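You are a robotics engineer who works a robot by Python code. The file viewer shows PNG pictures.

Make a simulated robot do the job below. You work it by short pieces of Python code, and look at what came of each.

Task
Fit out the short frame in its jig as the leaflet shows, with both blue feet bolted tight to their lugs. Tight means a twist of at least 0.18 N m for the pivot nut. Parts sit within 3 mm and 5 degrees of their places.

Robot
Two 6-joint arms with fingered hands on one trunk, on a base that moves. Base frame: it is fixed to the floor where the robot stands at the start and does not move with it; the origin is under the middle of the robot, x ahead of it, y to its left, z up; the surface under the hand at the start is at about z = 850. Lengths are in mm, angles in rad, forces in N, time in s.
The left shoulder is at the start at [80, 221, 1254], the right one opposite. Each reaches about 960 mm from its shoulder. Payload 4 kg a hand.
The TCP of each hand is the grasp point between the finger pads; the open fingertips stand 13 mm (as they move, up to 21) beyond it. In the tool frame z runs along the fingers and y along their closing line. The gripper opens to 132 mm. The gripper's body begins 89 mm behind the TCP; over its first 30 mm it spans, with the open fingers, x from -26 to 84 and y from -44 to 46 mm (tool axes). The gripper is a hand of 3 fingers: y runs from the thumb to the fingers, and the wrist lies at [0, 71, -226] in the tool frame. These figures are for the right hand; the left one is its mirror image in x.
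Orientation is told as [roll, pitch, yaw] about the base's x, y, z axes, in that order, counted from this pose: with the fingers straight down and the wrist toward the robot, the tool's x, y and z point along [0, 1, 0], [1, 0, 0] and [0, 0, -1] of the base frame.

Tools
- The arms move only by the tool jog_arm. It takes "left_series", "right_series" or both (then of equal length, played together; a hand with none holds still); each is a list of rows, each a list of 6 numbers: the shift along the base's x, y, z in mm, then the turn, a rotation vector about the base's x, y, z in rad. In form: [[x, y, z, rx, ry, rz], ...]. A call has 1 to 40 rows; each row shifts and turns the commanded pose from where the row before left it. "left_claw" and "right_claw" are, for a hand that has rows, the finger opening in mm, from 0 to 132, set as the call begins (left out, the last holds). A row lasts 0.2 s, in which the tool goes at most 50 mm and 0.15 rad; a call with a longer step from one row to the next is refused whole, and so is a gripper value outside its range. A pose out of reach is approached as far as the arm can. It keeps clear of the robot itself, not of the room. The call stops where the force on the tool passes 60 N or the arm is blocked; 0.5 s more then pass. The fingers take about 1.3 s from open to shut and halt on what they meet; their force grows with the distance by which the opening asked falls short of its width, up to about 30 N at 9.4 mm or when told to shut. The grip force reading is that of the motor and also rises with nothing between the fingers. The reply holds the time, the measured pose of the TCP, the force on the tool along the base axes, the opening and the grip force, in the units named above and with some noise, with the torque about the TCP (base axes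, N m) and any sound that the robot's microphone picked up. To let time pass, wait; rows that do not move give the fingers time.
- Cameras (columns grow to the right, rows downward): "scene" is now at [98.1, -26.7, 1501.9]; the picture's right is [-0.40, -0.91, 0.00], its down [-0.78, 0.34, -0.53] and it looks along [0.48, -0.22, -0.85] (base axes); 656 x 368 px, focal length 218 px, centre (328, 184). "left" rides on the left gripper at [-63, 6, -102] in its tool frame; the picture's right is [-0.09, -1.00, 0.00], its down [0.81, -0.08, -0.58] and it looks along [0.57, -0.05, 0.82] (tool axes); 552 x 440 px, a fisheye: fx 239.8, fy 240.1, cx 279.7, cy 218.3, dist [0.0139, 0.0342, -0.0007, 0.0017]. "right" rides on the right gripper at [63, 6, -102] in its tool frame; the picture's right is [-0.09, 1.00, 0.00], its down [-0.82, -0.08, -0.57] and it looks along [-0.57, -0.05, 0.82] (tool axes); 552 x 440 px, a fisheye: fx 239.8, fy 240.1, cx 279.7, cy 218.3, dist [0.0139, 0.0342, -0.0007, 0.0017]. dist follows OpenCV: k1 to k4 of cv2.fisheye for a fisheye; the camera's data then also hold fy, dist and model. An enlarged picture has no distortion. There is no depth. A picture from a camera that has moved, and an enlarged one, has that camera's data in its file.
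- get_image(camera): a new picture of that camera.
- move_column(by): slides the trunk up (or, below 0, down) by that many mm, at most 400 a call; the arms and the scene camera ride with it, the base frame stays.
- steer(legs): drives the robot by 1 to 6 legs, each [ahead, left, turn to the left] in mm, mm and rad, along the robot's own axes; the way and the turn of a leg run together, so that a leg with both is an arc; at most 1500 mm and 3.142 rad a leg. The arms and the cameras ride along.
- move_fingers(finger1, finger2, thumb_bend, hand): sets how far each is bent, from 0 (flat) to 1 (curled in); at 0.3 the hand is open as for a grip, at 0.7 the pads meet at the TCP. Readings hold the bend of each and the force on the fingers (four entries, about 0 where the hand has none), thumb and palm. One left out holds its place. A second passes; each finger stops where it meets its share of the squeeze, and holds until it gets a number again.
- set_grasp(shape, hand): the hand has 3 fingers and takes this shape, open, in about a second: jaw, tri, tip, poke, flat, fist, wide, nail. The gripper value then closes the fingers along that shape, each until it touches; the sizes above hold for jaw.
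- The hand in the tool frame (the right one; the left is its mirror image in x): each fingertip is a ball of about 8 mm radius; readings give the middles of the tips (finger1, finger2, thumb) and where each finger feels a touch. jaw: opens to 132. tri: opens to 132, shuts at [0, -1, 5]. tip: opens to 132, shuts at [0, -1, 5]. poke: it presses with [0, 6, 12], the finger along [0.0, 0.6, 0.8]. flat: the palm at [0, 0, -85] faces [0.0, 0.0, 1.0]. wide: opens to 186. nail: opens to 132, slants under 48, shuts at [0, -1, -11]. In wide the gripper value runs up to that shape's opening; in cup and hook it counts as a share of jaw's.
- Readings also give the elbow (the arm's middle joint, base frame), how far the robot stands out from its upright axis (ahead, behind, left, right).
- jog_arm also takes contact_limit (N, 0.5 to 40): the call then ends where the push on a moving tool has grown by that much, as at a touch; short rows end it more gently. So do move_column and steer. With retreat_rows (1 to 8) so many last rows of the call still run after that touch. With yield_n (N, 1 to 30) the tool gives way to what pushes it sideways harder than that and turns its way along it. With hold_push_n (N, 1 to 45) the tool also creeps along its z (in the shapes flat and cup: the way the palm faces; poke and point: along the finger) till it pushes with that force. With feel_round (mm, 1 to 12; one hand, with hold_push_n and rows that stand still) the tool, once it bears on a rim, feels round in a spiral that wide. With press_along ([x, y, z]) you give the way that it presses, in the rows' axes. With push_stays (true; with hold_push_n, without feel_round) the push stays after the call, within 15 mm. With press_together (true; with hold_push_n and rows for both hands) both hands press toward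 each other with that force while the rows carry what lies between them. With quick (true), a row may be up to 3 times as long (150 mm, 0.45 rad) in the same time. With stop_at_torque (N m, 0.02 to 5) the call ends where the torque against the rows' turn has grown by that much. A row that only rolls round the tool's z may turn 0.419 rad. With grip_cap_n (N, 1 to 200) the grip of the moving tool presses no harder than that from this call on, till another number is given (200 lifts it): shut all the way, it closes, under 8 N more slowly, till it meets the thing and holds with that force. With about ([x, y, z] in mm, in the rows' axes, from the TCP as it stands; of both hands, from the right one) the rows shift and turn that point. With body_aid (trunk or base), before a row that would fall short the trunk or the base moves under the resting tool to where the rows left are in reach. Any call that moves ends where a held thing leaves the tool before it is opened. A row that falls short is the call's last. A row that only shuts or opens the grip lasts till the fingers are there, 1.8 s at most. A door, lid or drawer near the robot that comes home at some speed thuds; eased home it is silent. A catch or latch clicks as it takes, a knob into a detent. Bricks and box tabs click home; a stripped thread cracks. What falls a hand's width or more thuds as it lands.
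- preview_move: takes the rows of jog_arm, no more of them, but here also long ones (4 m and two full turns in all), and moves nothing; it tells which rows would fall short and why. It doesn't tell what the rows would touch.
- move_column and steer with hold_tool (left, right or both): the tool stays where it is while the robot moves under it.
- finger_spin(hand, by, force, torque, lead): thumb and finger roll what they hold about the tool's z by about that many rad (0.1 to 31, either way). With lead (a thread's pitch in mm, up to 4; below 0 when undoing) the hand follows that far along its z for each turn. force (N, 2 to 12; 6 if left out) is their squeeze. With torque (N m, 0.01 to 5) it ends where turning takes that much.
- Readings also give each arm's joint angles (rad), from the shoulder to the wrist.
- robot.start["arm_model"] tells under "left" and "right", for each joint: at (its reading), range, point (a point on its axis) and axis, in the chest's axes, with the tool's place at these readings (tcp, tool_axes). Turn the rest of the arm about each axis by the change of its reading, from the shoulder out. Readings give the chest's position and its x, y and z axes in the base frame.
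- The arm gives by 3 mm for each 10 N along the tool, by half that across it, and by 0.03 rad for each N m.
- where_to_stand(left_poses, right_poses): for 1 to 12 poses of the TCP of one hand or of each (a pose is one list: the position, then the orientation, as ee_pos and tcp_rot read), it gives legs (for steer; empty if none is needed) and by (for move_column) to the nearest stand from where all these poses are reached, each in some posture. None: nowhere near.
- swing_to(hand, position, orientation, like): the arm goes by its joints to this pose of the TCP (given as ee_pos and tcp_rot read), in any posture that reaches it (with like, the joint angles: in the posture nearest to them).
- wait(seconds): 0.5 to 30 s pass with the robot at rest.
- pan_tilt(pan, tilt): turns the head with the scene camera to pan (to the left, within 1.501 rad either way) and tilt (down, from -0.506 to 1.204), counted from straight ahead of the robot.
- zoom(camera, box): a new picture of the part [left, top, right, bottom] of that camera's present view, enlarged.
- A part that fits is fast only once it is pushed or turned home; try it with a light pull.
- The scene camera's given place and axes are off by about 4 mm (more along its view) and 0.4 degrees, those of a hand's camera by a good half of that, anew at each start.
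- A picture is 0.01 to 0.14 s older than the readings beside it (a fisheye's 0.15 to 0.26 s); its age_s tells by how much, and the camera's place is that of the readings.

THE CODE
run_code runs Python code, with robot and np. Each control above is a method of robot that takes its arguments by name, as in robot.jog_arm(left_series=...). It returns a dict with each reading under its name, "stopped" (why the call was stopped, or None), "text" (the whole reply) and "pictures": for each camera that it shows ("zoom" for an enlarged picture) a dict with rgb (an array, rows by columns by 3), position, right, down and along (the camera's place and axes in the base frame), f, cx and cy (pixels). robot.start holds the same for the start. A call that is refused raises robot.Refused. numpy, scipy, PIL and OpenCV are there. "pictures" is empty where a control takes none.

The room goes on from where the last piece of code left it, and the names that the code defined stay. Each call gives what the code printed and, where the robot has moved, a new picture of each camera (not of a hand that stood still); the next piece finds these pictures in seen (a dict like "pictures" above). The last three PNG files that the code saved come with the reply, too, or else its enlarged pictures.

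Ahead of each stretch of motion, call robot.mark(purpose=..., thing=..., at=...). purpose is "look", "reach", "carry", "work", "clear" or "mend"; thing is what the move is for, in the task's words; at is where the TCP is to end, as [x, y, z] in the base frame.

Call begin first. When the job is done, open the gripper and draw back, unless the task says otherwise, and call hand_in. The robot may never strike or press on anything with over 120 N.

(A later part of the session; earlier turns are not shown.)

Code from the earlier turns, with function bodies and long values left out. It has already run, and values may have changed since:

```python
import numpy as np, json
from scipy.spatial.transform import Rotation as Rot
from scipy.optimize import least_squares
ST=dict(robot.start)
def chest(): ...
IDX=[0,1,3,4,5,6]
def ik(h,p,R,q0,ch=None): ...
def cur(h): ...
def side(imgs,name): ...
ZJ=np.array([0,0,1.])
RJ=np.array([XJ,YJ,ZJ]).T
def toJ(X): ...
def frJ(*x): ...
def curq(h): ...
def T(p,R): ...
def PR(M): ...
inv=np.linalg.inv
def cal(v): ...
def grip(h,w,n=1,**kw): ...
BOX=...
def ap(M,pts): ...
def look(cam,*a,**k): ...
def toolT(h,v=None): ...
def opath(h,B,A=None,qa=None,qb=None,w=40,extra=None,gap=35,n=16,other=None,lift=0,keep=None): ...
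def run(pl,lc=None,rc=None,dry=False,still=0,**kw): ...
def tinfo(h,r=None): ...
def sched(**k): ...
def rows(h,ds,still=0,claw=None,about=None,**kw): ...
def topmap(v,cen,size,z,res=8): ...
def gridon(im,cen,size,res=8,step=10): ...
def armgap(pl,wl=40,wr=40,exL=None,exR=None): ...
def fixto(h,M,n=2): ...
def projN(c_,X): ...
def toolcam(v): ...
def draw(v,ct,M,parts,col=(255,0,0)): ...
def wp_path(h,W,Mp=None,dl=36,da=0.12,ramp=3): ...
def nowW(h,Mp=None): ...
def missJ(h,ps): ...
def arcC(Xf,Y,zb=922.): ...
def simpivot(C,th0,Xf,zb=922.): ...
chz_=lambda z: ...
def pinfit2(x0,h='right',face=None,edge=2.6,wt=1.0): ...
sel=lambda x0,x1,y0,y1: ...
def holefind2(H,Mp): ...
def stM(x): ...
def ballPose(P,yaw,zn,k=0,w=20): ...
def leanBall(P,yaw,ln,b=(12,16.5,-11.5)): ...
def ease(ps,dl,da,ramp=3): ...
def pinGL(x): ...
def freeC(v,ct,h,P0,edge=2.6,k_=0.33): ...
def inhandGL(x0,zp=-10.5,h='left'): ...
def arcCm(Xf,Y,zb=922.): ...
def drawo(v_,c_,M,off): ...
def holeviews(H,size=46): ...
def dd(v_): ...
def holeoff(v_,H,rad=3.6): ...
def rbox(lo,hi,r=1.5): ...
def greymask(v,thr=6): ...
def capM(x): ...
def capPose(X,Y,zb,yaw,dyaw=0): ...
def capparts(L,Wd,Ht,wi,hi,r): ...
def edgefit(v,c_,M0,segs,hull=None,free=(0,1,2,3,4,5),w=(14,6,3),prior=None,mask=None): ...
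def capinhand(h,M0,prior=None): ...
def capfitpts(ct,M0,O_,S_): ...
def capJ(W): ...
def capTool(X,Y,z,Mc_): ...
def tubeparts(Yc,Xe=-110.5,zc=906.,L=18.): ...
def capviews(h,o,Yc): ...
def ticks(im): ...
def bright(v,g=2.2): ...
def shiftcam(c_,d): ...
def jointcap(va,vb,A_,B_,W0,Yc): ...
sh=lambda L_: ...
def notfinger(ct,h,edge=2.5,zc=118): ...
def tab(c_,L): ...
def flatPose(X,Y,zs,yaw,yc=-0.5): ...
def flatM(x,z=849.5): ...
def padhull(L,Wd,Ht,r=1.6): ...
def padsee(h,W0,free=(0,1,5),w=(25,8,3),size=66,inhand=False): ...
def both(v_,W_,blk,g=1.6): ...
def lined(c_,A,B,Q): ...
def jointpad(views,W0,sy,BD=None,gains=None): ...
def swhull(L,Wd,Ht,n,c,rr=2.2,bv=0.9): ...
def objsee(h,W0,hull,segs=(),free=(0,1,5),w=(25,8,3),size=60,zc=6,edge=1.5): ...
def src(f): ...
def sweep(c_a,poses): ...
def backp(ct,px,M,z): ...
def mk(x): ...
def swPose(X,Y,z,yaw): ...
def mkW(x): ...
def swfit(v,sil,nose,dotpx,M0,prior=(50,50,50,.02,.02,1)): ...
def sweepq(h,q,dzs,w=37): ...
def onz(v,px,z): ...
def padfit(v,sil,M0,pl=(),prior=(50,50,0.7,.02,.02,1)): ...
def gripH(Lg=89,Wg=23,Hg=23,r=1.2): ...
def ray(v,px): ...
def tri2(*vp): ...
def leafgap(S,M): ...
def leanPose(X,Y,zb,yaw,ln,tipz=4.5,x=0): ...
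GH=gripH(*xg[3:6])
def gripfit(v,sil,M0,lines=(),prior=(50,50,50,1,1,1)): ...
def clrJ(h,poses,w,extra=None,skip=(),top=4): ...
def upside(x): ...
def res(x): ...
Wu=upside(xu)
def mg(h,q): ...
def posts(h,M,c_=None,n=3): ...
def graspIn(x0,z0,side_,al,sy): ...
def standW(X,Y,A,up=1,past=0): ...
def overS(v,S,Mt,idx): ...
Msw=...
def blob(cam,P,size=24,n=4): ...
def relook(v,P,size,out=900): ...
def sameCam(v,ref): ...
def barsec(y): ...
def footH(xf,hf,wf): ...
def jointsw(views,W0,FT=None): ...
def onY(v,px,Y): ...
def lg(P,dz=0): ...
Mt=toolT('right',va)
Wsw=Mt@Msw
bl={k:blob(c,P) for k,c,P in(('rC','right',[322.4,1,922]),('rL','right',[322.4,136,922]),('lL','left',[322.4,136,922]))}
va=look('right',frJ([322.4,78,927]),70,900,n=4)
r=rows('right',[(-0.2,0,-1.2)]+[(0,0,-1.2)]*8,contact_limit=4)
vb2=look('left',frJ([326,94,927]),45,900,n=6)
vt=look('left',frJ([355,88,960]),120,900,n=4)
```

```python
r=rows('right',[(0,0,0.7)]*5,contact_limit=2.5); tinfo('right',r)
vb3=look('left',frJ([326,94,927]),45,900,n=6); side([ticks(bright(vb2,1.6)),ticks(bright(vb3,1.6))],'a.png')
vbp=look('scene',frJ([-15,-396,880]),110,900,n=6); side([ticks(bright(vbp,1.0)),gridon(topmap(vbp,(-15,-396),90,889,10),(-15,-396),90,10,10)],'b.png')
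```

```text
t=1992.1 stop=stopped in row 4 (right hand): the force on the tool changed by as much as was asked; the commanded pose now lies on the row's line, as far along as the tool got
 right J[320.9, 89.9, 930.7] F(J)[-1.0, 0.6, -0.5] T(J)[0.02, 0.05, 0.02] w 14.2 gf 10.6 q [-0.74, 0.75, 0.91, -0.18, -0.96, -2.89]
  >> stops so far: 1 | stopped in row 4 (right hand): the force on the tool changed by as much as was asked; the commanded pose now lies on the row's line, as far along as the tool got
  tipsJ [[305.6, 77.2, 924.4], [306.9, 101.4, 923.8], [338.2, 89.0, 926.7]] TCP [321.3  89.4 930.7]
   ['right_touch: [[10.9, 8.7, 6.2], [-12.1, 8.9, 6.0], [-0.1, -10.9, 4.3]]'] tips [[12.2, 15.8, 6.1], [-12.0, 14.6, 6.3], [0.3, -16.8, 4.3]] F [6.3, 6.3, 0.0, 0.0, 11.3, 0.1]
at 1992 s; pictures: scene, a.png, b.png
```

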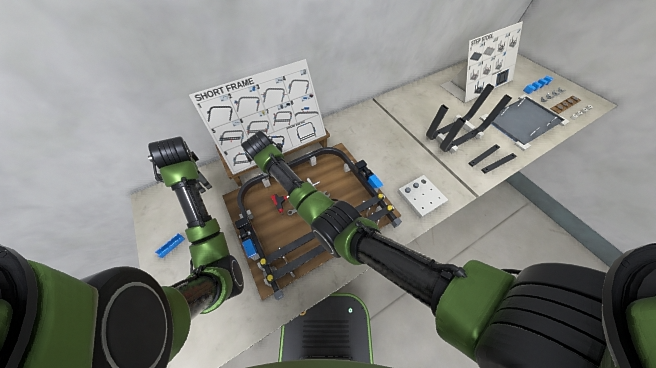

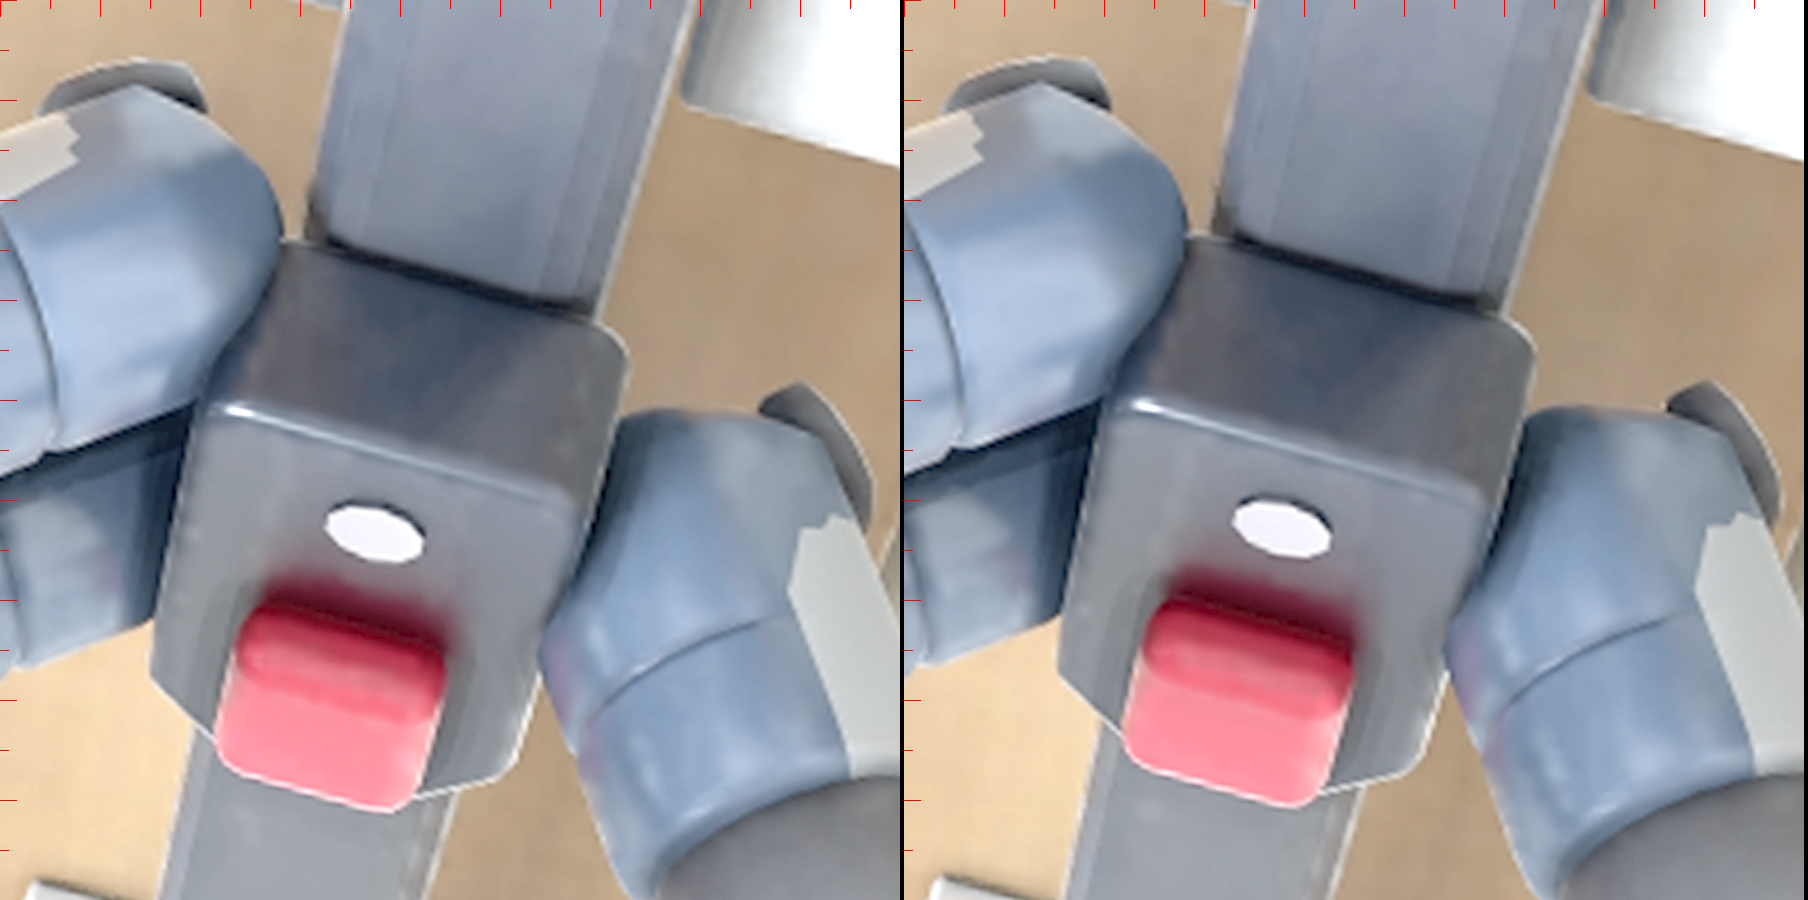

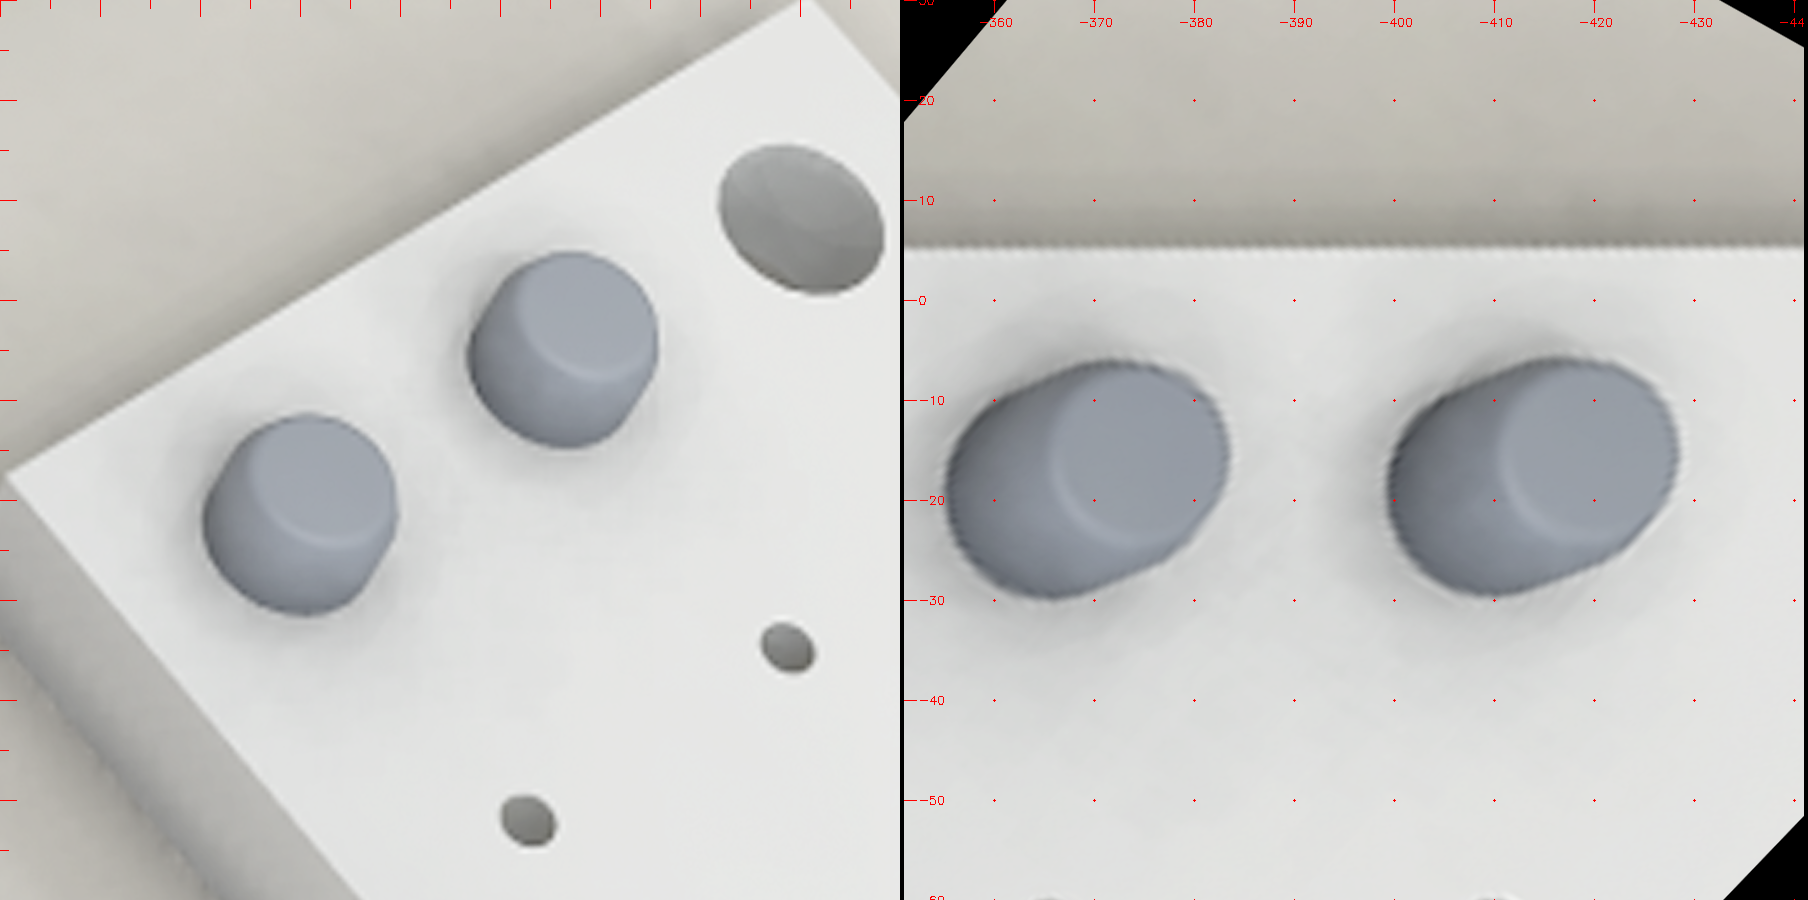

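```python
ch=chest(); BOX['switch']=([312,66,922],[333,104,937]); BOX.pop('bluegrip',None)
def turnz(M,P,deg): return T(P,Rot.from_rotvec(ZJ*np.radians(deg)).as_matrix())@T(-np.array(P),np.eye(3))@M
def ikq(h,M,q0):
    q,e=ik(h,M[:3,3],M[:3,:3],np.array(q0,float)); return q,(round(mg(h,q),2) if e<2e-3 else -round(e*10,2))
for al in(18,22):
    for dl in(0,5,8,12):
        M=Wu@graspIn(18,10,-1,al,1); M=turnz(M,ap(Wu,[[18,0,10]])[0],dl); q,m=ikq('left',M,[0.66,-0.04,0,1.85,-0.45,-1.2,-2.9]); print(al,dl,m,q[IDX].round(2))
for XY in((265,530),(300,540),(330,520)):
    for A in(100,112,125):
        W=standW(*XY,A); Mput=W@graspIn(18,10,-1,20,1); Mtk=W@graspIn(2,13,1,14,1)
        q1,m1=ikq('left',Mput,[1.3,0.3,0,1.3,-1.8,1.2,-0.3]); q2,m2=ikq('left',Mtk,[0.4,0.4,0,1.0,-1.4,-1.3,-2.7]); print(XY,A,m1,q1[IDX].round(1),m2,q2[IDX].round(1)); sweepq('left',q1,[0],20); sweepq('left',q2,[0],40)
```

```text
18 0 -0.25 [ 0.67 -0.05  1.87 -0.42 -1.17 -3.  ]
18 5 0.06 [ 0.67 -0.03  1.85 -0.45 -1.21 -2.94]
18 8 0.11 [ 0.67 -0.02  1.84 -0.49 -1.24 -2.89]
18 12 0.18 [ 0.66  0.    1.82 -0.53 -1.27 -2.82]
22 0 -0.08 [ 0.64 -0.04  1.85 -0.49 -1.18 -3.  ]
22 5 0.08 [ 0.63 -0.02  1.82 -0.53 -1.22 -2.92]
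22 8 0.13 [ 0.63 -0.    1.81 -0.56 -1.25 -2.87]
22 12 0.19 [ 0.62  0.02  1.78 -0.6  -1.29 -2.81]
(265, 530) 100 0.43 [ 1.4  0.3  1.1 -1.8  1.5 -0.3] 0.09 [ 0.4  0.   1.4 -1.4 -1.1 -2.9]
   left [('table', (33, 49)), ('footL', (174, 53)), ('stopsL', (187, 53)), ('pinnL', (190, 53)), ('wedgeL', (192, 53))]
   left [('padL', (-10, 56)), ('blockL', (-6, 56)), ('lugL', (1, 56)), ('earL', (2, 56)), ('tubeL', (7, 52))]
(265, 530) 112 0.4 [ 1.5  0.2  1.3 -1.8  1.4 -0.2] 0.15 [ 0.4  0.2  1.2 -1.4 -1.3 -2.8]
   left [('table', (27, 49)), ('stopsL', (148, 53)), ('footL', (150, 53)), ('pinnL', (150, 53)), ('bar2', (152, 53))]
   left [('padL', (3, 56)), ('tubeL', (6, 52)), ('blockL', (9, 56)), ('earL', (17, 55)), ('topbar', (19, 52))]
(265, 530) 125 0.38 [ 1.5  0.   1.5 -1.8  1.2 -0.2] 0.25 [ 0.4  0.3  1.  -1.4 -1.5 -2.7]
   left [('table', (20, 49)), ('stopsL', (112, 53)), ('pinnL', (114, 53)), ('bar2', (115, 53)), ('capL', (115, 53))]
   left [('tubeL', (17, 52)), ('padL', (20, 55)), ('leaflet', (23, 52)), ('topbar', (23, 52)), ('table', (26, 14))]
(300, 540) 100 0.47 [ 1.4  0.4  1.  -1.8  1.5 -0.4] 0.11 [ 0.4  0.1  1.3 -1.4 -1.1 -2.9]
   left [('table', (40, 49)), ('footL', (195, 53)), ('wedgeL', (212, 53)), ('earL', (214, 53)), ('stopsL', (216, 53))]
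   left [('padL', (2, 56)), ('blockL', (8, 56)), ('tubeL', (16, 52)), ('earL', (20, 55)), ('footL', (21, 55))]
(300, 540) 112 0.45 [ 1.4  0.3  1.2 -1.8  1.3 -0.3] 0.19 [ 0.4  0.3  1.1 -1.4 -1.3 -2.8]
   left [('table', (34, 49)), ('footL', (161, 53)), ('stopsL', (171, 53)), ('pinnL', (173, 53)), ('bar2', (175, 53))]
   left [('tubeL', (15, 52)), ('padL', (16, 55)), ('topbar', (22, 52)), ('blockL', (22, 55)), ('table', (26, 14))]
(300, 540) 125 0.44 [ 1.4  0.1  1.4 -1.8  1.1 -0.2] 0.33 [ 0.5  0.5  0.8 -1.4 -1.5 -2.7]
   left [('table', (25, 49)), ('stopsL', (128, 53)), ('pinnL', (130, 53)), ('bar2', (132, 53)), ('capL', (135, 53))]
   left [('table', (26, 14)), ('leaflet', (28, 52)), ('board', (38, 52)), ('tubeL', (39, 52)), ('topbar', (40, 52))]
(330, 520) 100 0.54 [ 1.3  0.5  0.9 -1.8  1.4 -0.4] 0.15 [ 0.4  0.2  1.2 -1.5 -1.1 -2.9]
   left [('table', (27, 49)), ('footL', (192, 53)), ('wall', (200, 38)), ('earL', (207, 53)), ('wedgeL', (208, 53))]
   left [('tubeL', (-1, 52)), ('padL', (6, 55)), ('topbar', (7, 52)), ('blockL', (11, 55)), ('earL', (16, 55))]
(330, 520) 112 0.52 [ 1.3  0.3  1.2 -1.8  1.3 -0.3] 0.25 [ 0.4  0.4  0.9 -1.4 -1.3 -2.7]
   left [('table', (22, 49)), ('footL', (156, 53)), ('stopsL', (169, 53)), ('pinnL', (171, 53)), ('bar2', (173, 53))]
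   left [('leaflet', (0, 52)), ('tubeL', (4, 52)), ('topbar', (6, 52)), ('padL', (18, 55)), ('leaf0', (19, 52))]
(330, 520) 125 0.52 [ 1.3  0.1  1.4 -1.9  1.1 -0.1] 0.19 [ 0.4  0.7  0.4 -1.4 -1.5 -2.5]
   left [('table', (18, 49)), ('stopsL', (127, 53)), ('pinnL', (129, 53)), ('bar2', (130, 53)), ('footL', (133, 53))]
   left [('leaflet', (8, 52)), ('leaf0', (25, 52)), ('table', (26, 14)), ('leaf1', (33, 52)), ('topbar', (42, 52))]
at 1992 s; pictures: none, as the robot has not moved
```

```python
def graspIn(x0,z0,side_,al,sy,ln=-2.3):
    back=np.array([np.sin(np.radians(al)),0,side_*np.cos(np.radians(al))]); z=-back; y=np.array([0,sy,0.]); Rm=np.c_[np.cross(y,z),y,z]@Rot.from_rotvec([np.radians(ln),0,0]).as_matrix()
    return T(np.array([x0,0,z0])-Rm@[0,-0.3,4.6],Rm)
def pickPose(Wu_): return turnz(Wu_@graspIn(18,9.8,-1,19,1),ap(Wu_,[[18,0,10]])[0],7)
Mpk=pickPose(Wu); print(ikq('left',Mpk,[0.66,-0.04,0,1.85,-0.45,-1.2,-2.9]),toJ(Mpk[:3,3]),ap(inv(Wu)@Mpk,[[12,24,5.3],[-12,24,5.3],[0,-25,4]]).round(1))
Mhv=T(Mpk[:3,3]+[0,0,42],Mpk[:3,:3]); qh,_=ikq('left',Mhv,[0.66,-0.04,0,1.85,-0.45,-1.2,-2.9])
BOX['bluegrip']=([218,462,849],[273,556,876])
psL=ease(opath('left',PR(Mhv),qb=qh,w=35,gap=30),28,0.11,3)
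W1=nowW('right'); print(W1)
psR=wp_path('right',[W1+[-1,0,14,0],[W1[0]-8,W1[1]-4,975,179],[275,-70,995,163],[232,-255,990,143]],dl=30,da=0.1,ramp=2)
print([toJ(p).round().tolist() for p,_ in psR[:5]],[toJ(p).round().tolist() for p,_ in psL[::3]])
robot.mark(purpose="clear", thing="switch", at=psR[-1][0].round(1).tolist())
r=rows('right',[(-0.4,0,0.6),(-0.3,0,2),(0,0,4.5),(-0.3,0,7)],claw=22); tinfo('right',r); print([l for l in r['text'].split('\n') if 'heard' in l or 'leant' in l])
vb3=look('left',frJ([326,94,935]),70,900,n=4); side([ticks(bright(vb3,1.4))],'a.png')
```

```text
(array([ 0.67,  0.01,  0.  ,  1.82, -0.48, -1.27, -2.91]), 0.09) [251.96 490.9  869.05] [[ 32.3  22.7  13.4]
 [  9.8  25.5   5.6]
 [ 14.9 -24.5  10.2]]
[321.33  89.44 930.65 179.86]
[[321.0, 90.0, 931.0], [319.0, 89.0, 940.0], [315.0, 87.0, 960.0], [304.0, 64.0, 974.0], [297.0, 36.0, 980.0]] [[346.0, 313.0, 991.0], [330.0, 348.0, 978.0], [295.0, 417.0, 952.0], [261.0, 477.0, 922.0]]
t=1994.2 stop=None
 right J[319.9, 89.4, 944.9] F(J)[-0.2, -0.0, 0.4] T(J)[-0.03, 0.01, 0.0] w 24.2 gf 0.2 q [-0.74, 0.74, 0.97, -0.18, -1.0, -2.9]
  >> stops so far: 1
  tipsJ [[301.0, 77.3, 939.7], [301.3, 101.3, 939.2], [341.3, 89.7, 941.8]] TCP [320.2  89.4 945.2]
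   [] tips [[12.0, 19.3, 5.2], [-12.0, 19.0, 5.4], [-0.4, -21.0, 3.9]] F [0.0, 0.0, 0.0, 0.0, 0.1, 0.1]
[]
at 1994 s; pictures: scene, right, a.png
```

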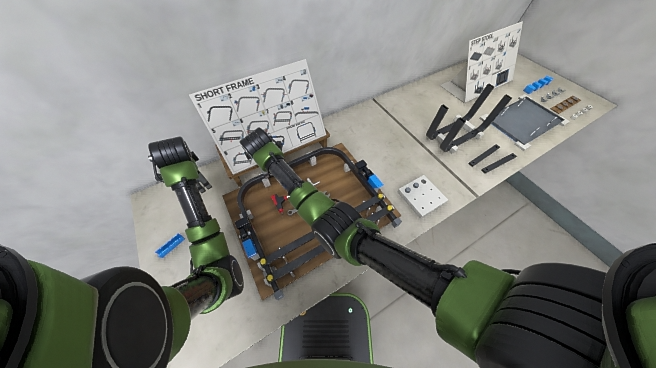

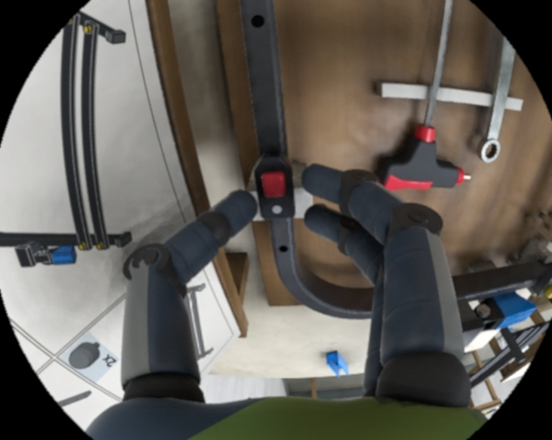

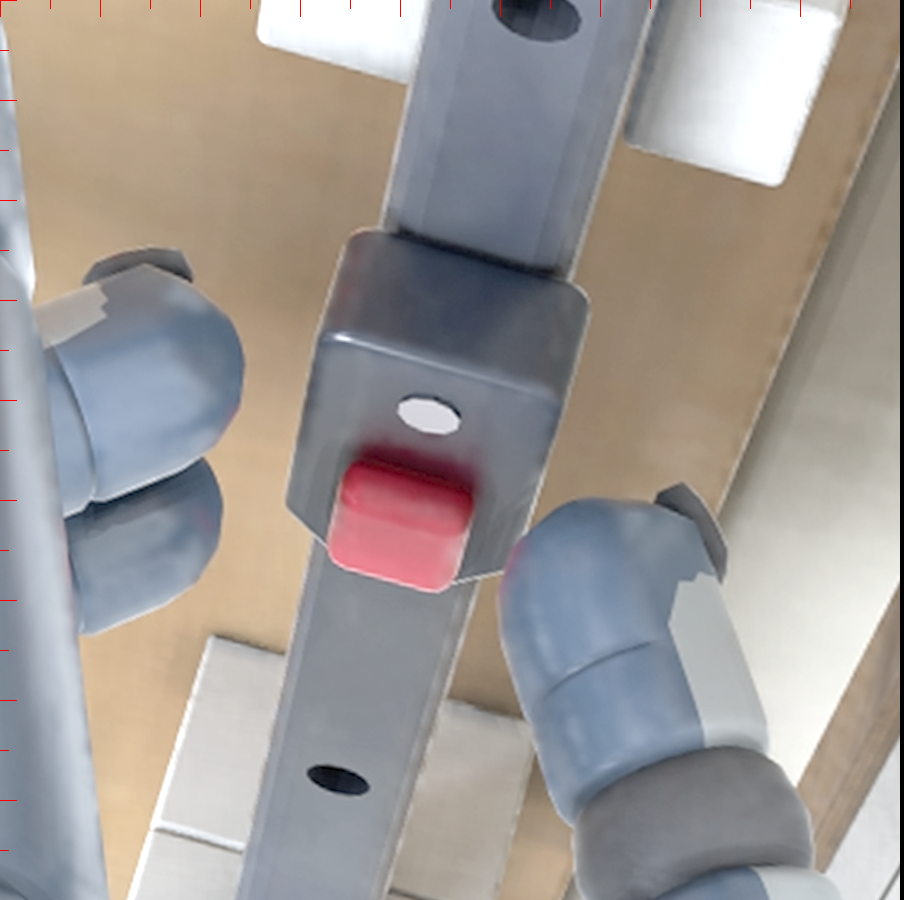

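```python
def pickPose(Wu_): return turnz(Wu_@graspIn(18,9.8,-1,19,1,ln=-1.8),ap(Wu_,[[18,0,10]])[0],7)
Mpk=pickPose(Wu); Mhv=T(Mpk[:3,3]+[0,0,38],Mpk[:3,:3]); qh,_=ikq('left',Mhv,[0.66,-0.04,0,1.85,-0.45,-1.2,-2.9])
psL=ease(opath('left',PR(Mhv),qb=qh,w=35,gap=30),28,0.11,3)
W1=nowW('right'); psR=wp_path('right',[W1,[W1[0]-8,W1[1]-4,975,179],[275,-70,995,163],[232,-255,990,143]],dl=32,da=0.1,ramp=3)
pl=sched(left=(psL,0),right=(psR,0)); print(len(psL),len(psR),min(armgap(pl))); clrJ('left',psL,37); clrJ('right',psR[1:],24)
if run(pl,dry=True):
    robot.mark(purpose="mend", thing="blue grip", at=Mpk[:3,3].round(1).tolist())
    r=run(pl,lc=37,still=3); msL=missJ('left',psL)
    vg=look('left',ap(Wu,[[0,0,10]])[0],120,900,n=5); side([ticks(bright(vg,1.0)),draw(vg,cal(vg),Wu,[GH])],'a.png')
```

```text
12 17 97
 clear left [('bluegrip', (15.2, 11, 14)), ('table', (40.2, 11, 14)), ('tubeL', (76.2, 0, 14)), ('topbar', (81.4, 0, 14))] leaflet (7.8, 28)
 clear right [('switch', (4.7, 0, 28)), ('topbar', (18.2, 0, 28)), ('padR', (43.3, 15, 0)), ('blockR', (48.4, 15, 0))] leaflet (15.9, 30)
 left: 16 rows, ik err 0.0000, margins [1.2  0.48 0.59 2.39 0.51 0.04], end q [ 0.66  0.02  0.    1.91 -0.47 -1.36 -2.96], elbow zmin 1037
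 right: 16 rows, ik err 0.0000, margins [1.13 1.05 0.91 2.64 0.7  0.1 ], end q [-0.22  0.6   0.    1.35 -0.22 -1.29 -2.82], elbow zmin 1121
every row is in reach
 left: 16 rows, ik err 0.0000, margins [1.2  0.48 0.59 2.39 0.51 0.04], end q [ 0.66  0.02  0.    1.91 -0.47 -1.36 -2.96], elbow zmin 1037
 right: 16 rows, ik err 0.0000, margins [1.13 1.05 0.91 2.64 0.7  0.1 ], end q [-0.22  0.6   0.    1.35 -0.22 -1.29 -2.82], elbow zmin 1121
t=1998.0 stop=None
 left J[251.6, 490.8, 906.7] F(J)[-0.8, 0.7, -0.4] T(J)[0.01, 0.0, -0.05] w 35.7 gf 0.0 q [0.67, 0.01, 1.92, -0.46, -1.36, -2.97]
 right J[231.4, -254.6, 989.3] F(J)[1.1, 0.2, 0.1] T(J)[-0.01, 0.05, 0.0] w 23.9 gf 0.1 q [-0.22, 0.6, 1.36, -0.22, -1.3, -2.82]
  >> stops so far: 1
  left J [251.6 490.8 906.7]  miss(J) [-0.4 -0.1 -0.4] rot miss [-2. -2.  0.]
  right J [ 231.4 -254.6  989.3]  miss(J) [-0.4  0.3 -0.4] rot miss [ 5.  2. -0.]
at 1998 s; pictures: scene, right, left, a.png
```

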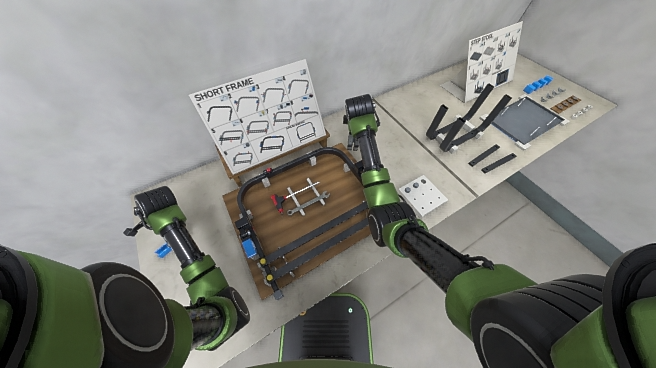

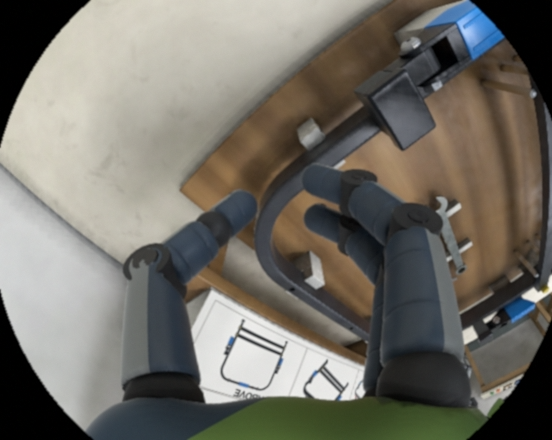

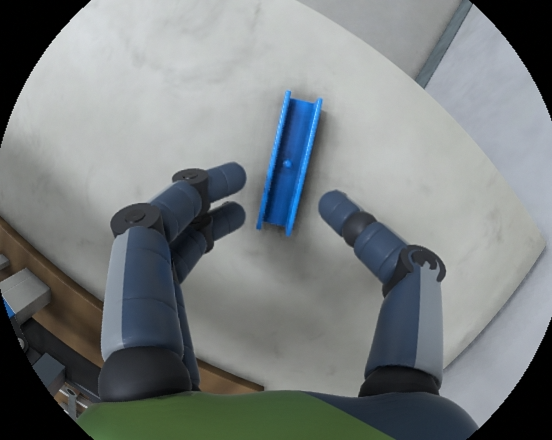

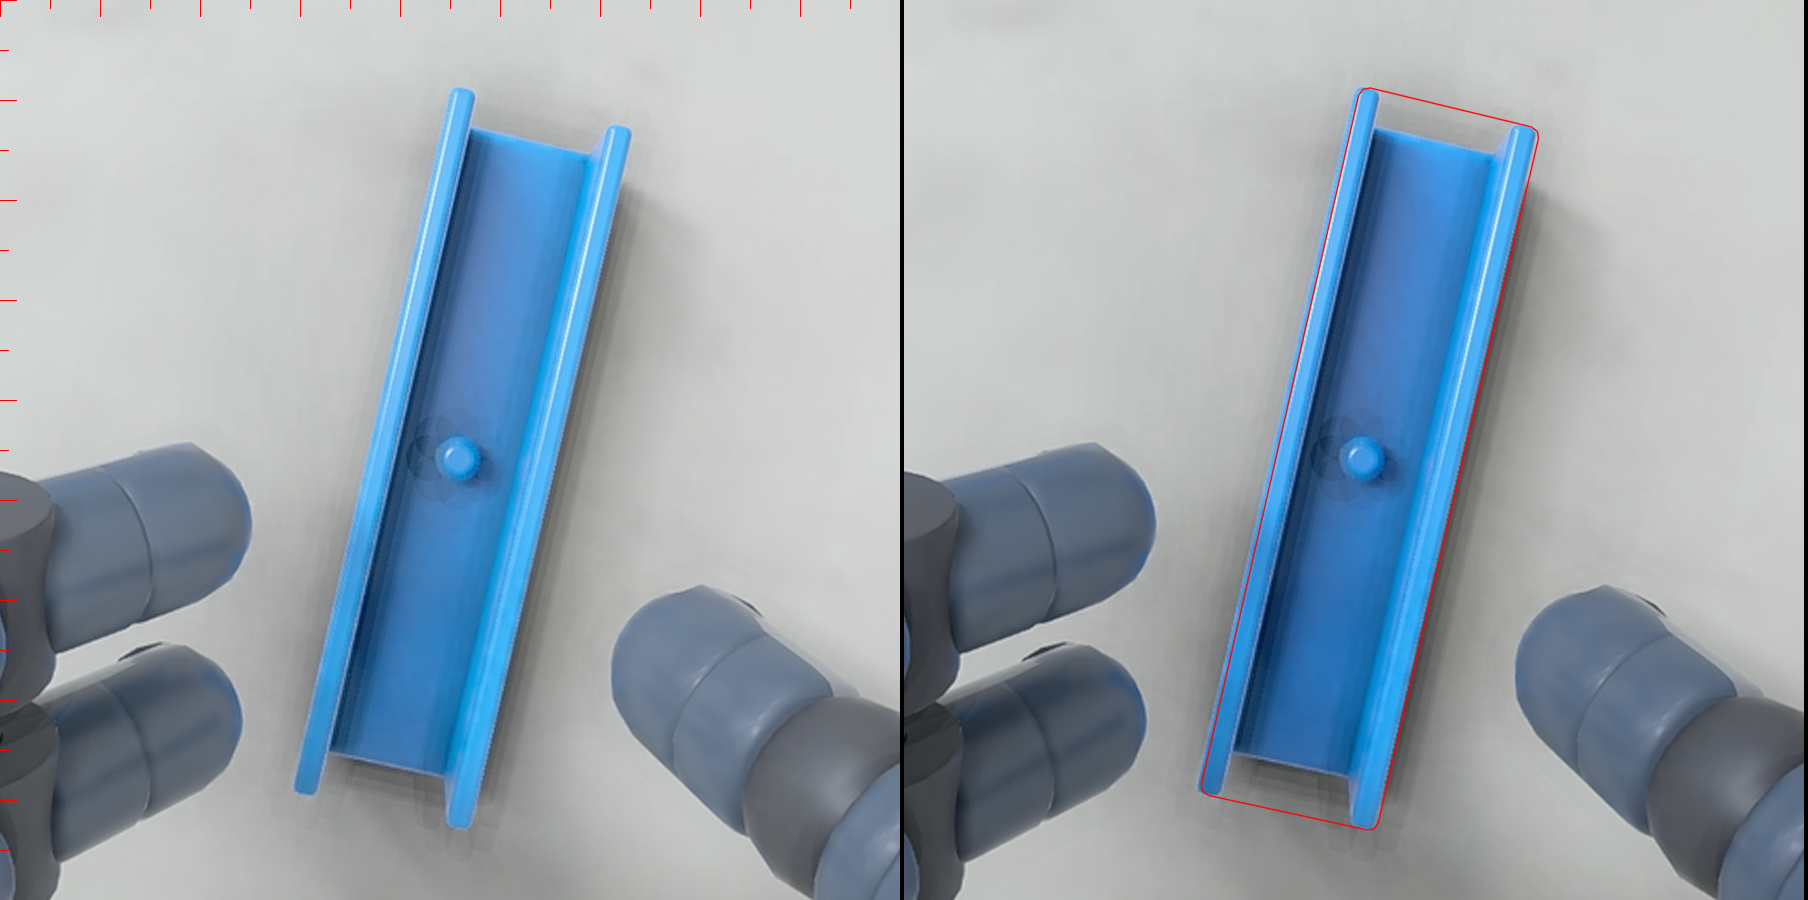

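```python
e,rv=fixto('left',Mpk); dz=e[2]+4.5
r=rows('left',[(e[0]*.4,e[1]*.4,dz*.1,*(rv/2)),(e[0]*.6,e[1]*.6,dz*.22,*(rv/2)),(0,0,dz*.28),(0,0,dz*.25),(0,0,dz*.15)])
r=rows('left',[(0,0,-1.5)]*3,contact_limit=2,still=2); tinfo('left',r)
Mt=toolT('left'); print('tips in part',ap(inv(Wu)@Mt,ST['left_fingertips']).round(1))
vg=look('left',ap(Wu,[[5,0,10]])[0],120,900,n=4); side([draw(vg,cal(vg),Wu,[GH])],'a.png')
```

```text
to go [  0.3   0.1 -37.6] [2. 2. 1.]
t=1999.6 stop=None
 left J[251.1, 489.0, 872.6] F(J)[0.3, 0.2, -0.2] T(J)[0.03, 0.02, -0.03] w 35.7 gf 0.0 q [0.67, -0.0, 1.84, -0.48, -1.28, -2.92]
  >> stops so far: 1
t=2000.9 stop=None
 left J[251.3, 490.2, 869.1] F(J)[0.6, 0.3, 0.1] T(J)[0.01, 0.01, 0.0] w 35.7 gf 0.1 q [0.67, -0.0, 1.83, -0.48, -1.26, -2.92]
  >> stops so far: 1
  tipsJ [[221.4, 489.2, 868.9], [232.0, 469.3, 860.2], [275.6, 504.0, 864.0]] TCP [251.4 490.1 869.2]
   [] tips [[-11.8, 27.1, 5.2], [12.3, 26.5, 6.2], [0.2, -28.0, 4.6]] F [0.1, 0.0, 0.0, 0.0, 0.0, 0.1]
tips in part [[ 10.8  29.3   5.6]
 [ 33.1  26.   14.3]
 [ 15.1 -26.7  10.5]]
at 2001 s; pictures: scene, left, a.png
```

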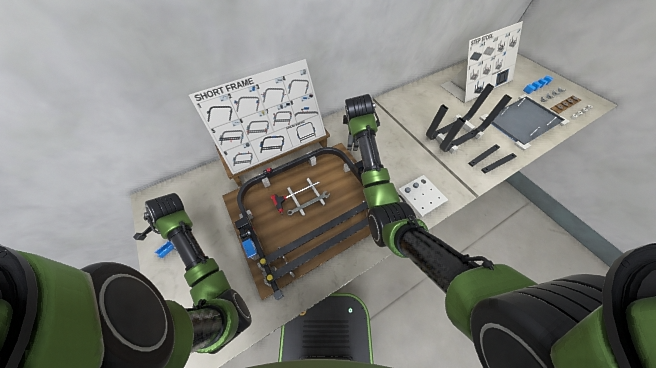

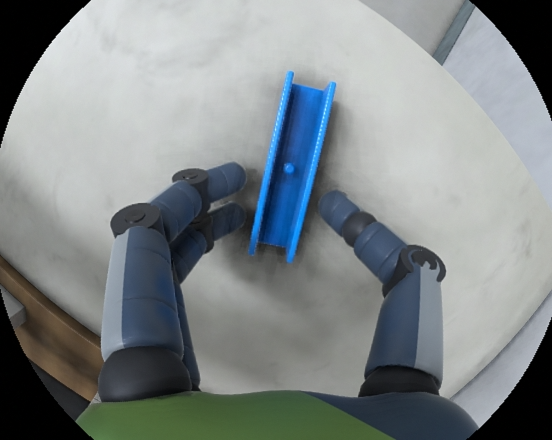

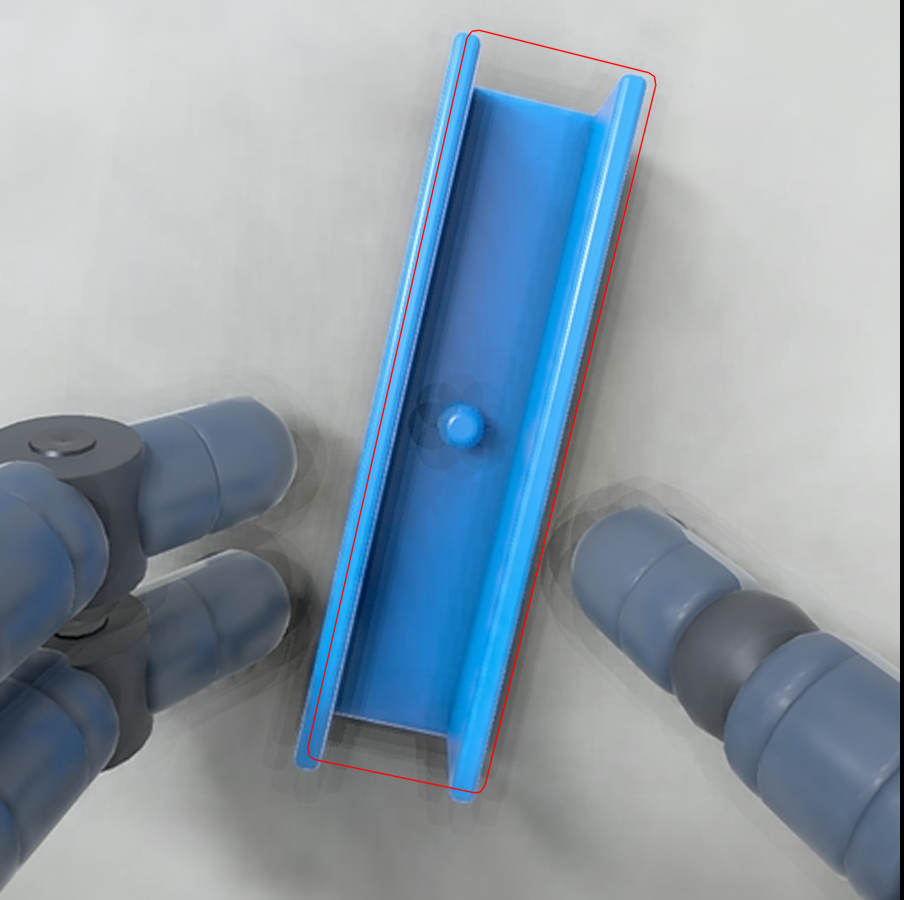

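```python
r=grip('left',0,1,grip_cap_n=5); r=grip('left',0,2,grip_cap_n=10); tinfo('left',r)
vg5=look('left',ap(Wu,[[3,0,10]])[0],125,900,n=5); Mt=toolT('left',vg5)
robot.mark(purpose="mend", thing="blue grip", at=(cur('left')[0]+[0,0,10]).round(1).tolist())
r=rows('left',[(0,0,2),(0,0,4),(0,0,4)],still=4); tinfo('left',r); Mt2=toolT('left')
vg6=look('left',ap(Mt2@inv(Mt)@Wu,[[3,0,10]])[0],125,900,n=5); side([ticks(bright(vg5,1.0)),ticks(bright(vg6,1.0))],'a.png')
```

```text
t=2002.4 stop=None
 left J[251.1, 490.0, 869.2] F(J)[0.5, -0.4, 0.1] T(J)[-0.03, 0.01, -0.03] w 17.2 gf 5.2 q [0.67, -0.0, 1.83, -0.48, -1.26, -2.92]
  >> stops so far: 1
  tips [[-12.4, 18.7, 4.4], [12.2, 18.8, 6.7], [-0.1, -18.7, 4.0]] forces [2.4, 4.2, 0.0, 0.1, 6.5, 0.0]
t=2002.9 stop=None
 left J[251.0, 490.0, 869.0] F(J)[-0.3, -0.3, -0.6] T(J)[0.01, 0.0, -0.01] w 18.3 gf 9.6 q [0.67, -0.0, 1.83, -0.48, -1.26, -2.92]
  >> stops so far: 1
  tips [[-11.9, 17.5, 4.6], [12.0, 18.5, 5.9], [-0.4, -17.6, 3.6]] forces [4.5, 6.2, 0.0, 0.1, 10.7, 0.0]
  tipsJ [[229.8, 493.5, 869.1], [238.8, 473.1, 860.3], [266.1, 499.4, 865.3]] TCP [251.2 490.1 869.1]
   ['left_touch: [[-10.3, 12.3, 5.6], [11.9, 13.7, 5.2], [0.0, -11.0, 4.3]]'] tips [[-11.9, 17.5, 4.6], [12.0, 18.5, 5.9], [-0.4, -17.6, 3.6]] F [4.5, 6.2, 0.0, 0.1, 10.7, 0.0]
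t=2004.4 stop=None
 left J[251.7, 489.6, 878.4] F(J)[0.5, -0.6, 0.0] T(J)[-0.0, -0.05, 0.01] w 18.3 gf 10.1 q [0.67, 0.0, 1.86, -0.47, -1.29, -2.93]
  >> stops so far: 1
  tipsJ [[230.6, 493.0, 878.6], [239.6, 472.7, 869.7], [266.8, 499.0, 874.8]] TCP [252.  489.7 878.6]
   ['left_touch: [[-10.9, 12.0, 5.2], [11.9, 13.3, 4.6], [0.3, -10.9, 3.8]]'] tips [[-11.9, 17.5, 4.6], [12.0, 18.5, 5.9], [-0.4, -17.6, 3.6]] F [4.5, 6.2, 0.0, 0.0, 10.7, 0.0]
at 2004 s; pictures: scene, left, a.png
```

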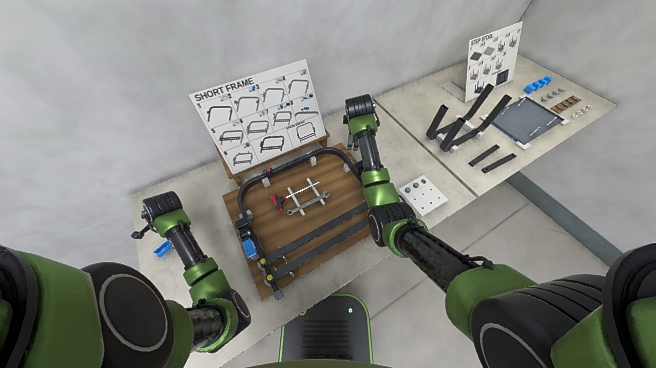

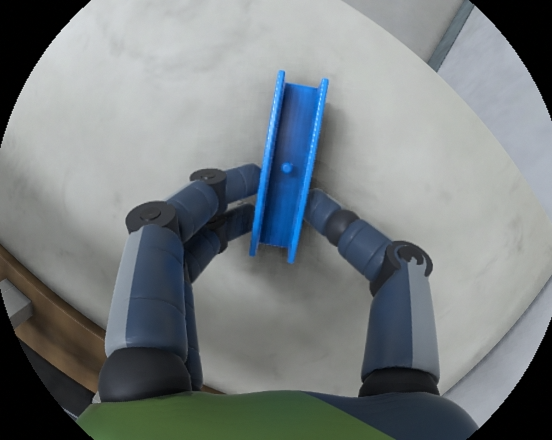

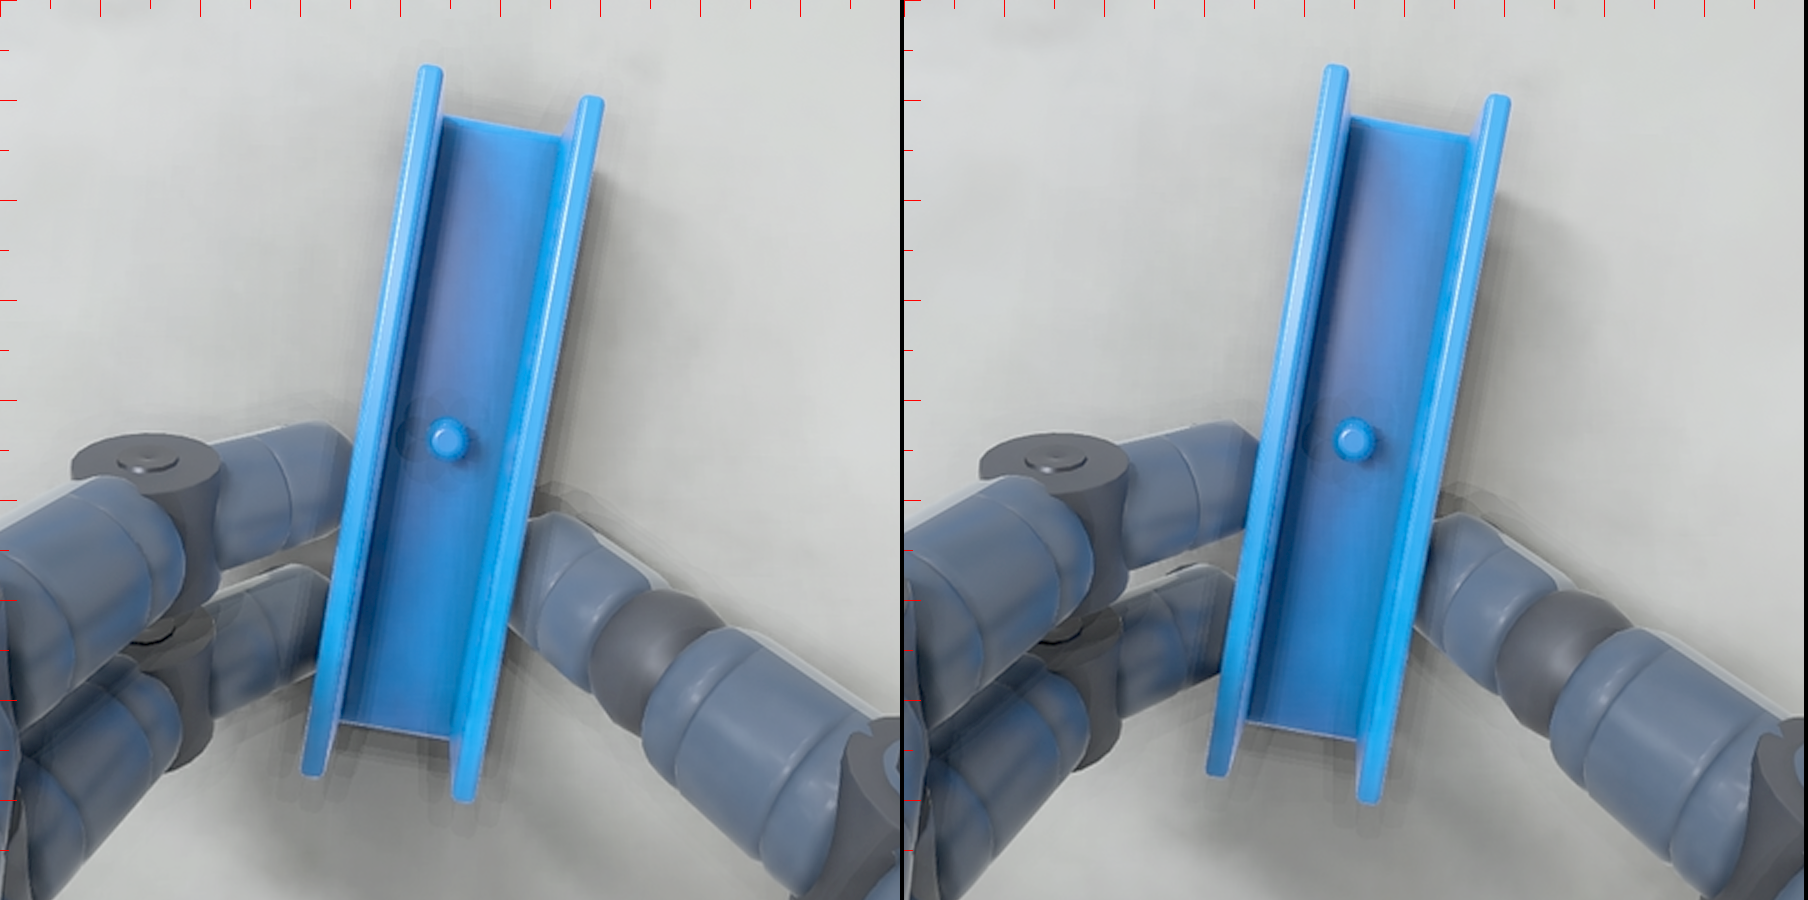

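```python
def ptfit(v,pts,M0,prior=(50,50,50,1,1,1),extra=None):
    ct=toolcam(v)
    def mk_(x): return M0@T(x[:3],Rot.from_rotvec(x[3:6]).as_matrix())
    def res(x):
        M=mk_(x); o=[(projN(ct,ap(M,[P]))[0]-Q) for P,Q in pts]+[x/np.array(prior)]
        return np.concatenate(o+(extra(M,ct) if extra else []))
    s=least_squares(res,np.zeros(6),loss='soft_l1',f_scale=1.5,x_scale=[1,1,1,.03,.03,.03]); M=mk_(s.x)
    print(' change',s.x[:3].round(1),np.degrees(s.x[3:]).round(1),'rms',np.sqrt(np.mean(s.fun**2)).round(2)); return M,draw(v,ct,M,[GH])
Lg=90.4; GH=gripH(90.4,23.1,24.9); Hg=24.9; h_=Lg/2
q_=sh([(1336,66),(1217,776),(1499,95),(1369,804),(1352,117),(1470,136),(1247,721),(1355,739),(1354,440)])
pts=list(zip([[-h_,10,0.5],[h_,10,0.5],[-h_,-10,0.5],[h_,-10,0.5],[-h_,8.4,20],[-h_,-8.4,20],[h_,8.4,20],[h_,-8.4,20],[0,0,12]],np.array(q_,float)))
Mgr,o=ptfit(vg6,pts,inv(Mt)@Wu,prior=(3,3,1,.03,.015,1)); side([o],'a.png'); print(ap(inv(Mgr),ST['left_touch']).round(1))
BOX.pop('bluegrip',None)
SP=(295,535,122); Wst=standW(*SP); Mput=Wst@inv(Mgr); Mph=T(Mput[:3,3]+[0,0,14],Mput[:3,:3]); qp,m=ikq('left',Mph,[1.4,0.1,0,1.4,-1.8,1.1,-0.2]); print(m,qp.round(2))
grS=np.array([np.r_[ap(Mgr,[[x,0,12]])[0],17] for x in(-32,-16,0,16,32)])
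p0,R0_=cur('left'); A0=PR(turnz(T(p0+[0,0,22],R0_),p0,5)); B0=(Mph[:3,3]+[0,0,22],Mph[:3,:3])
way=[(p0,R0_)]+opath('left',B0,A=A0,qb=qp,w=20,gap=35,extra=grS,lift=25)+[PR(Mph)]
psL=ease(way,26,0.125,3); q=curq('left'); print(len(psL))
for i,(p,R_) in enumerate(psL):
    q=ik('left',p,R_,q)[0]
    if i%3==0: print(i,toJ(p).round(),(RJ.T@R_[:,2]).round(2),q[IDX].round(2))
clrJ('left',psL[2:],20,grS); pl=sched(left=(psL,0)); run(pl,dry=True)
```

```text
change [ 1.2  3.1 -1.3] [ 2.2 -0.1 -2.9] rms 0.97
[[  7.9  12.    7.2]
 [ 29.8  12.   13.9]
 [ 17.2 -11.5  11.1]]
0.44 [ 1.43  0.2   0.    1.34 -1.87  1.27 -0.09]
27
0 [252. 490. 878.] [-0.17  0.28 -0.95] [ 0.66  0.    1.84 -0.48 -1.29 -2.92]
3 [257. 493. 904.] [-0.13  0.27 -0.95] [ 0.65  0.01  1.9  -0.55 -1.33 -2.81]
6 [281. 507. 920.] [ 0.19  0.33 -0.93] [ 0.66 -0.1   1.98 -0.69 -1.04 -2.51]
9 [303. 519. 934.] [ 0.51  0.31 -0.8 ] [ 0.73 -0.21  1.99 -0.86 -0.68 -2.13]
12 [319. 528. 946.] [ 0.78  0.17 -0.6 ] [ 0.89 -0.27  1.93 -1.07 -0.22 -1.66]
15 [326. 533. 954.] [ 0.89 -0.12 -0.43] [ 1.14 -0.22  1.81 -1.32  0.28 -1.11]
18 [321. 536. 957.] [ 0.81 -0.46 -0.36] [ 1.32 -0.09  1.68 -1.55  0.72 -0.64]
21 [307. 538. 955.] [ 0.61 -0.71 -0.34] [ 1.41  0.07  1.55 -1.74  1.06 -0.28]
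24 [293. 540. 947.] [ 0.42 -0.85 -0.32] [ 1.43  0.19  1.41 -1.89  1.29 -0.03]
 clear left [('table', (8.7, 24, 53)), ('padL', (120.9, 7, 52)), ('blockL', (126.4, 7, 52)), ('earL', (128.5, 8, 52))] leaflet (7.6, 53)
 left: 26 rows, ik err 0.0000, margins [0.44 0.19 0.57 0.97 0.64 0.08], end q [ 1.43  0.2   0.    1.34 -1.87  1.27 -0.09], elbow zmin 1036
["left hand would fall short: row 14, 15, 16, 17, 18, 19, 20, 21, 22, 25 (row 14: the arm can't take that pose from this posture; short by 3.0 mm and 0.105 rad; another posture of the arm reaches the last pose; with body_aid the robot looks for a place from which the rows are in reach)"]
at 2004 s; pictures: scene, a.png
```

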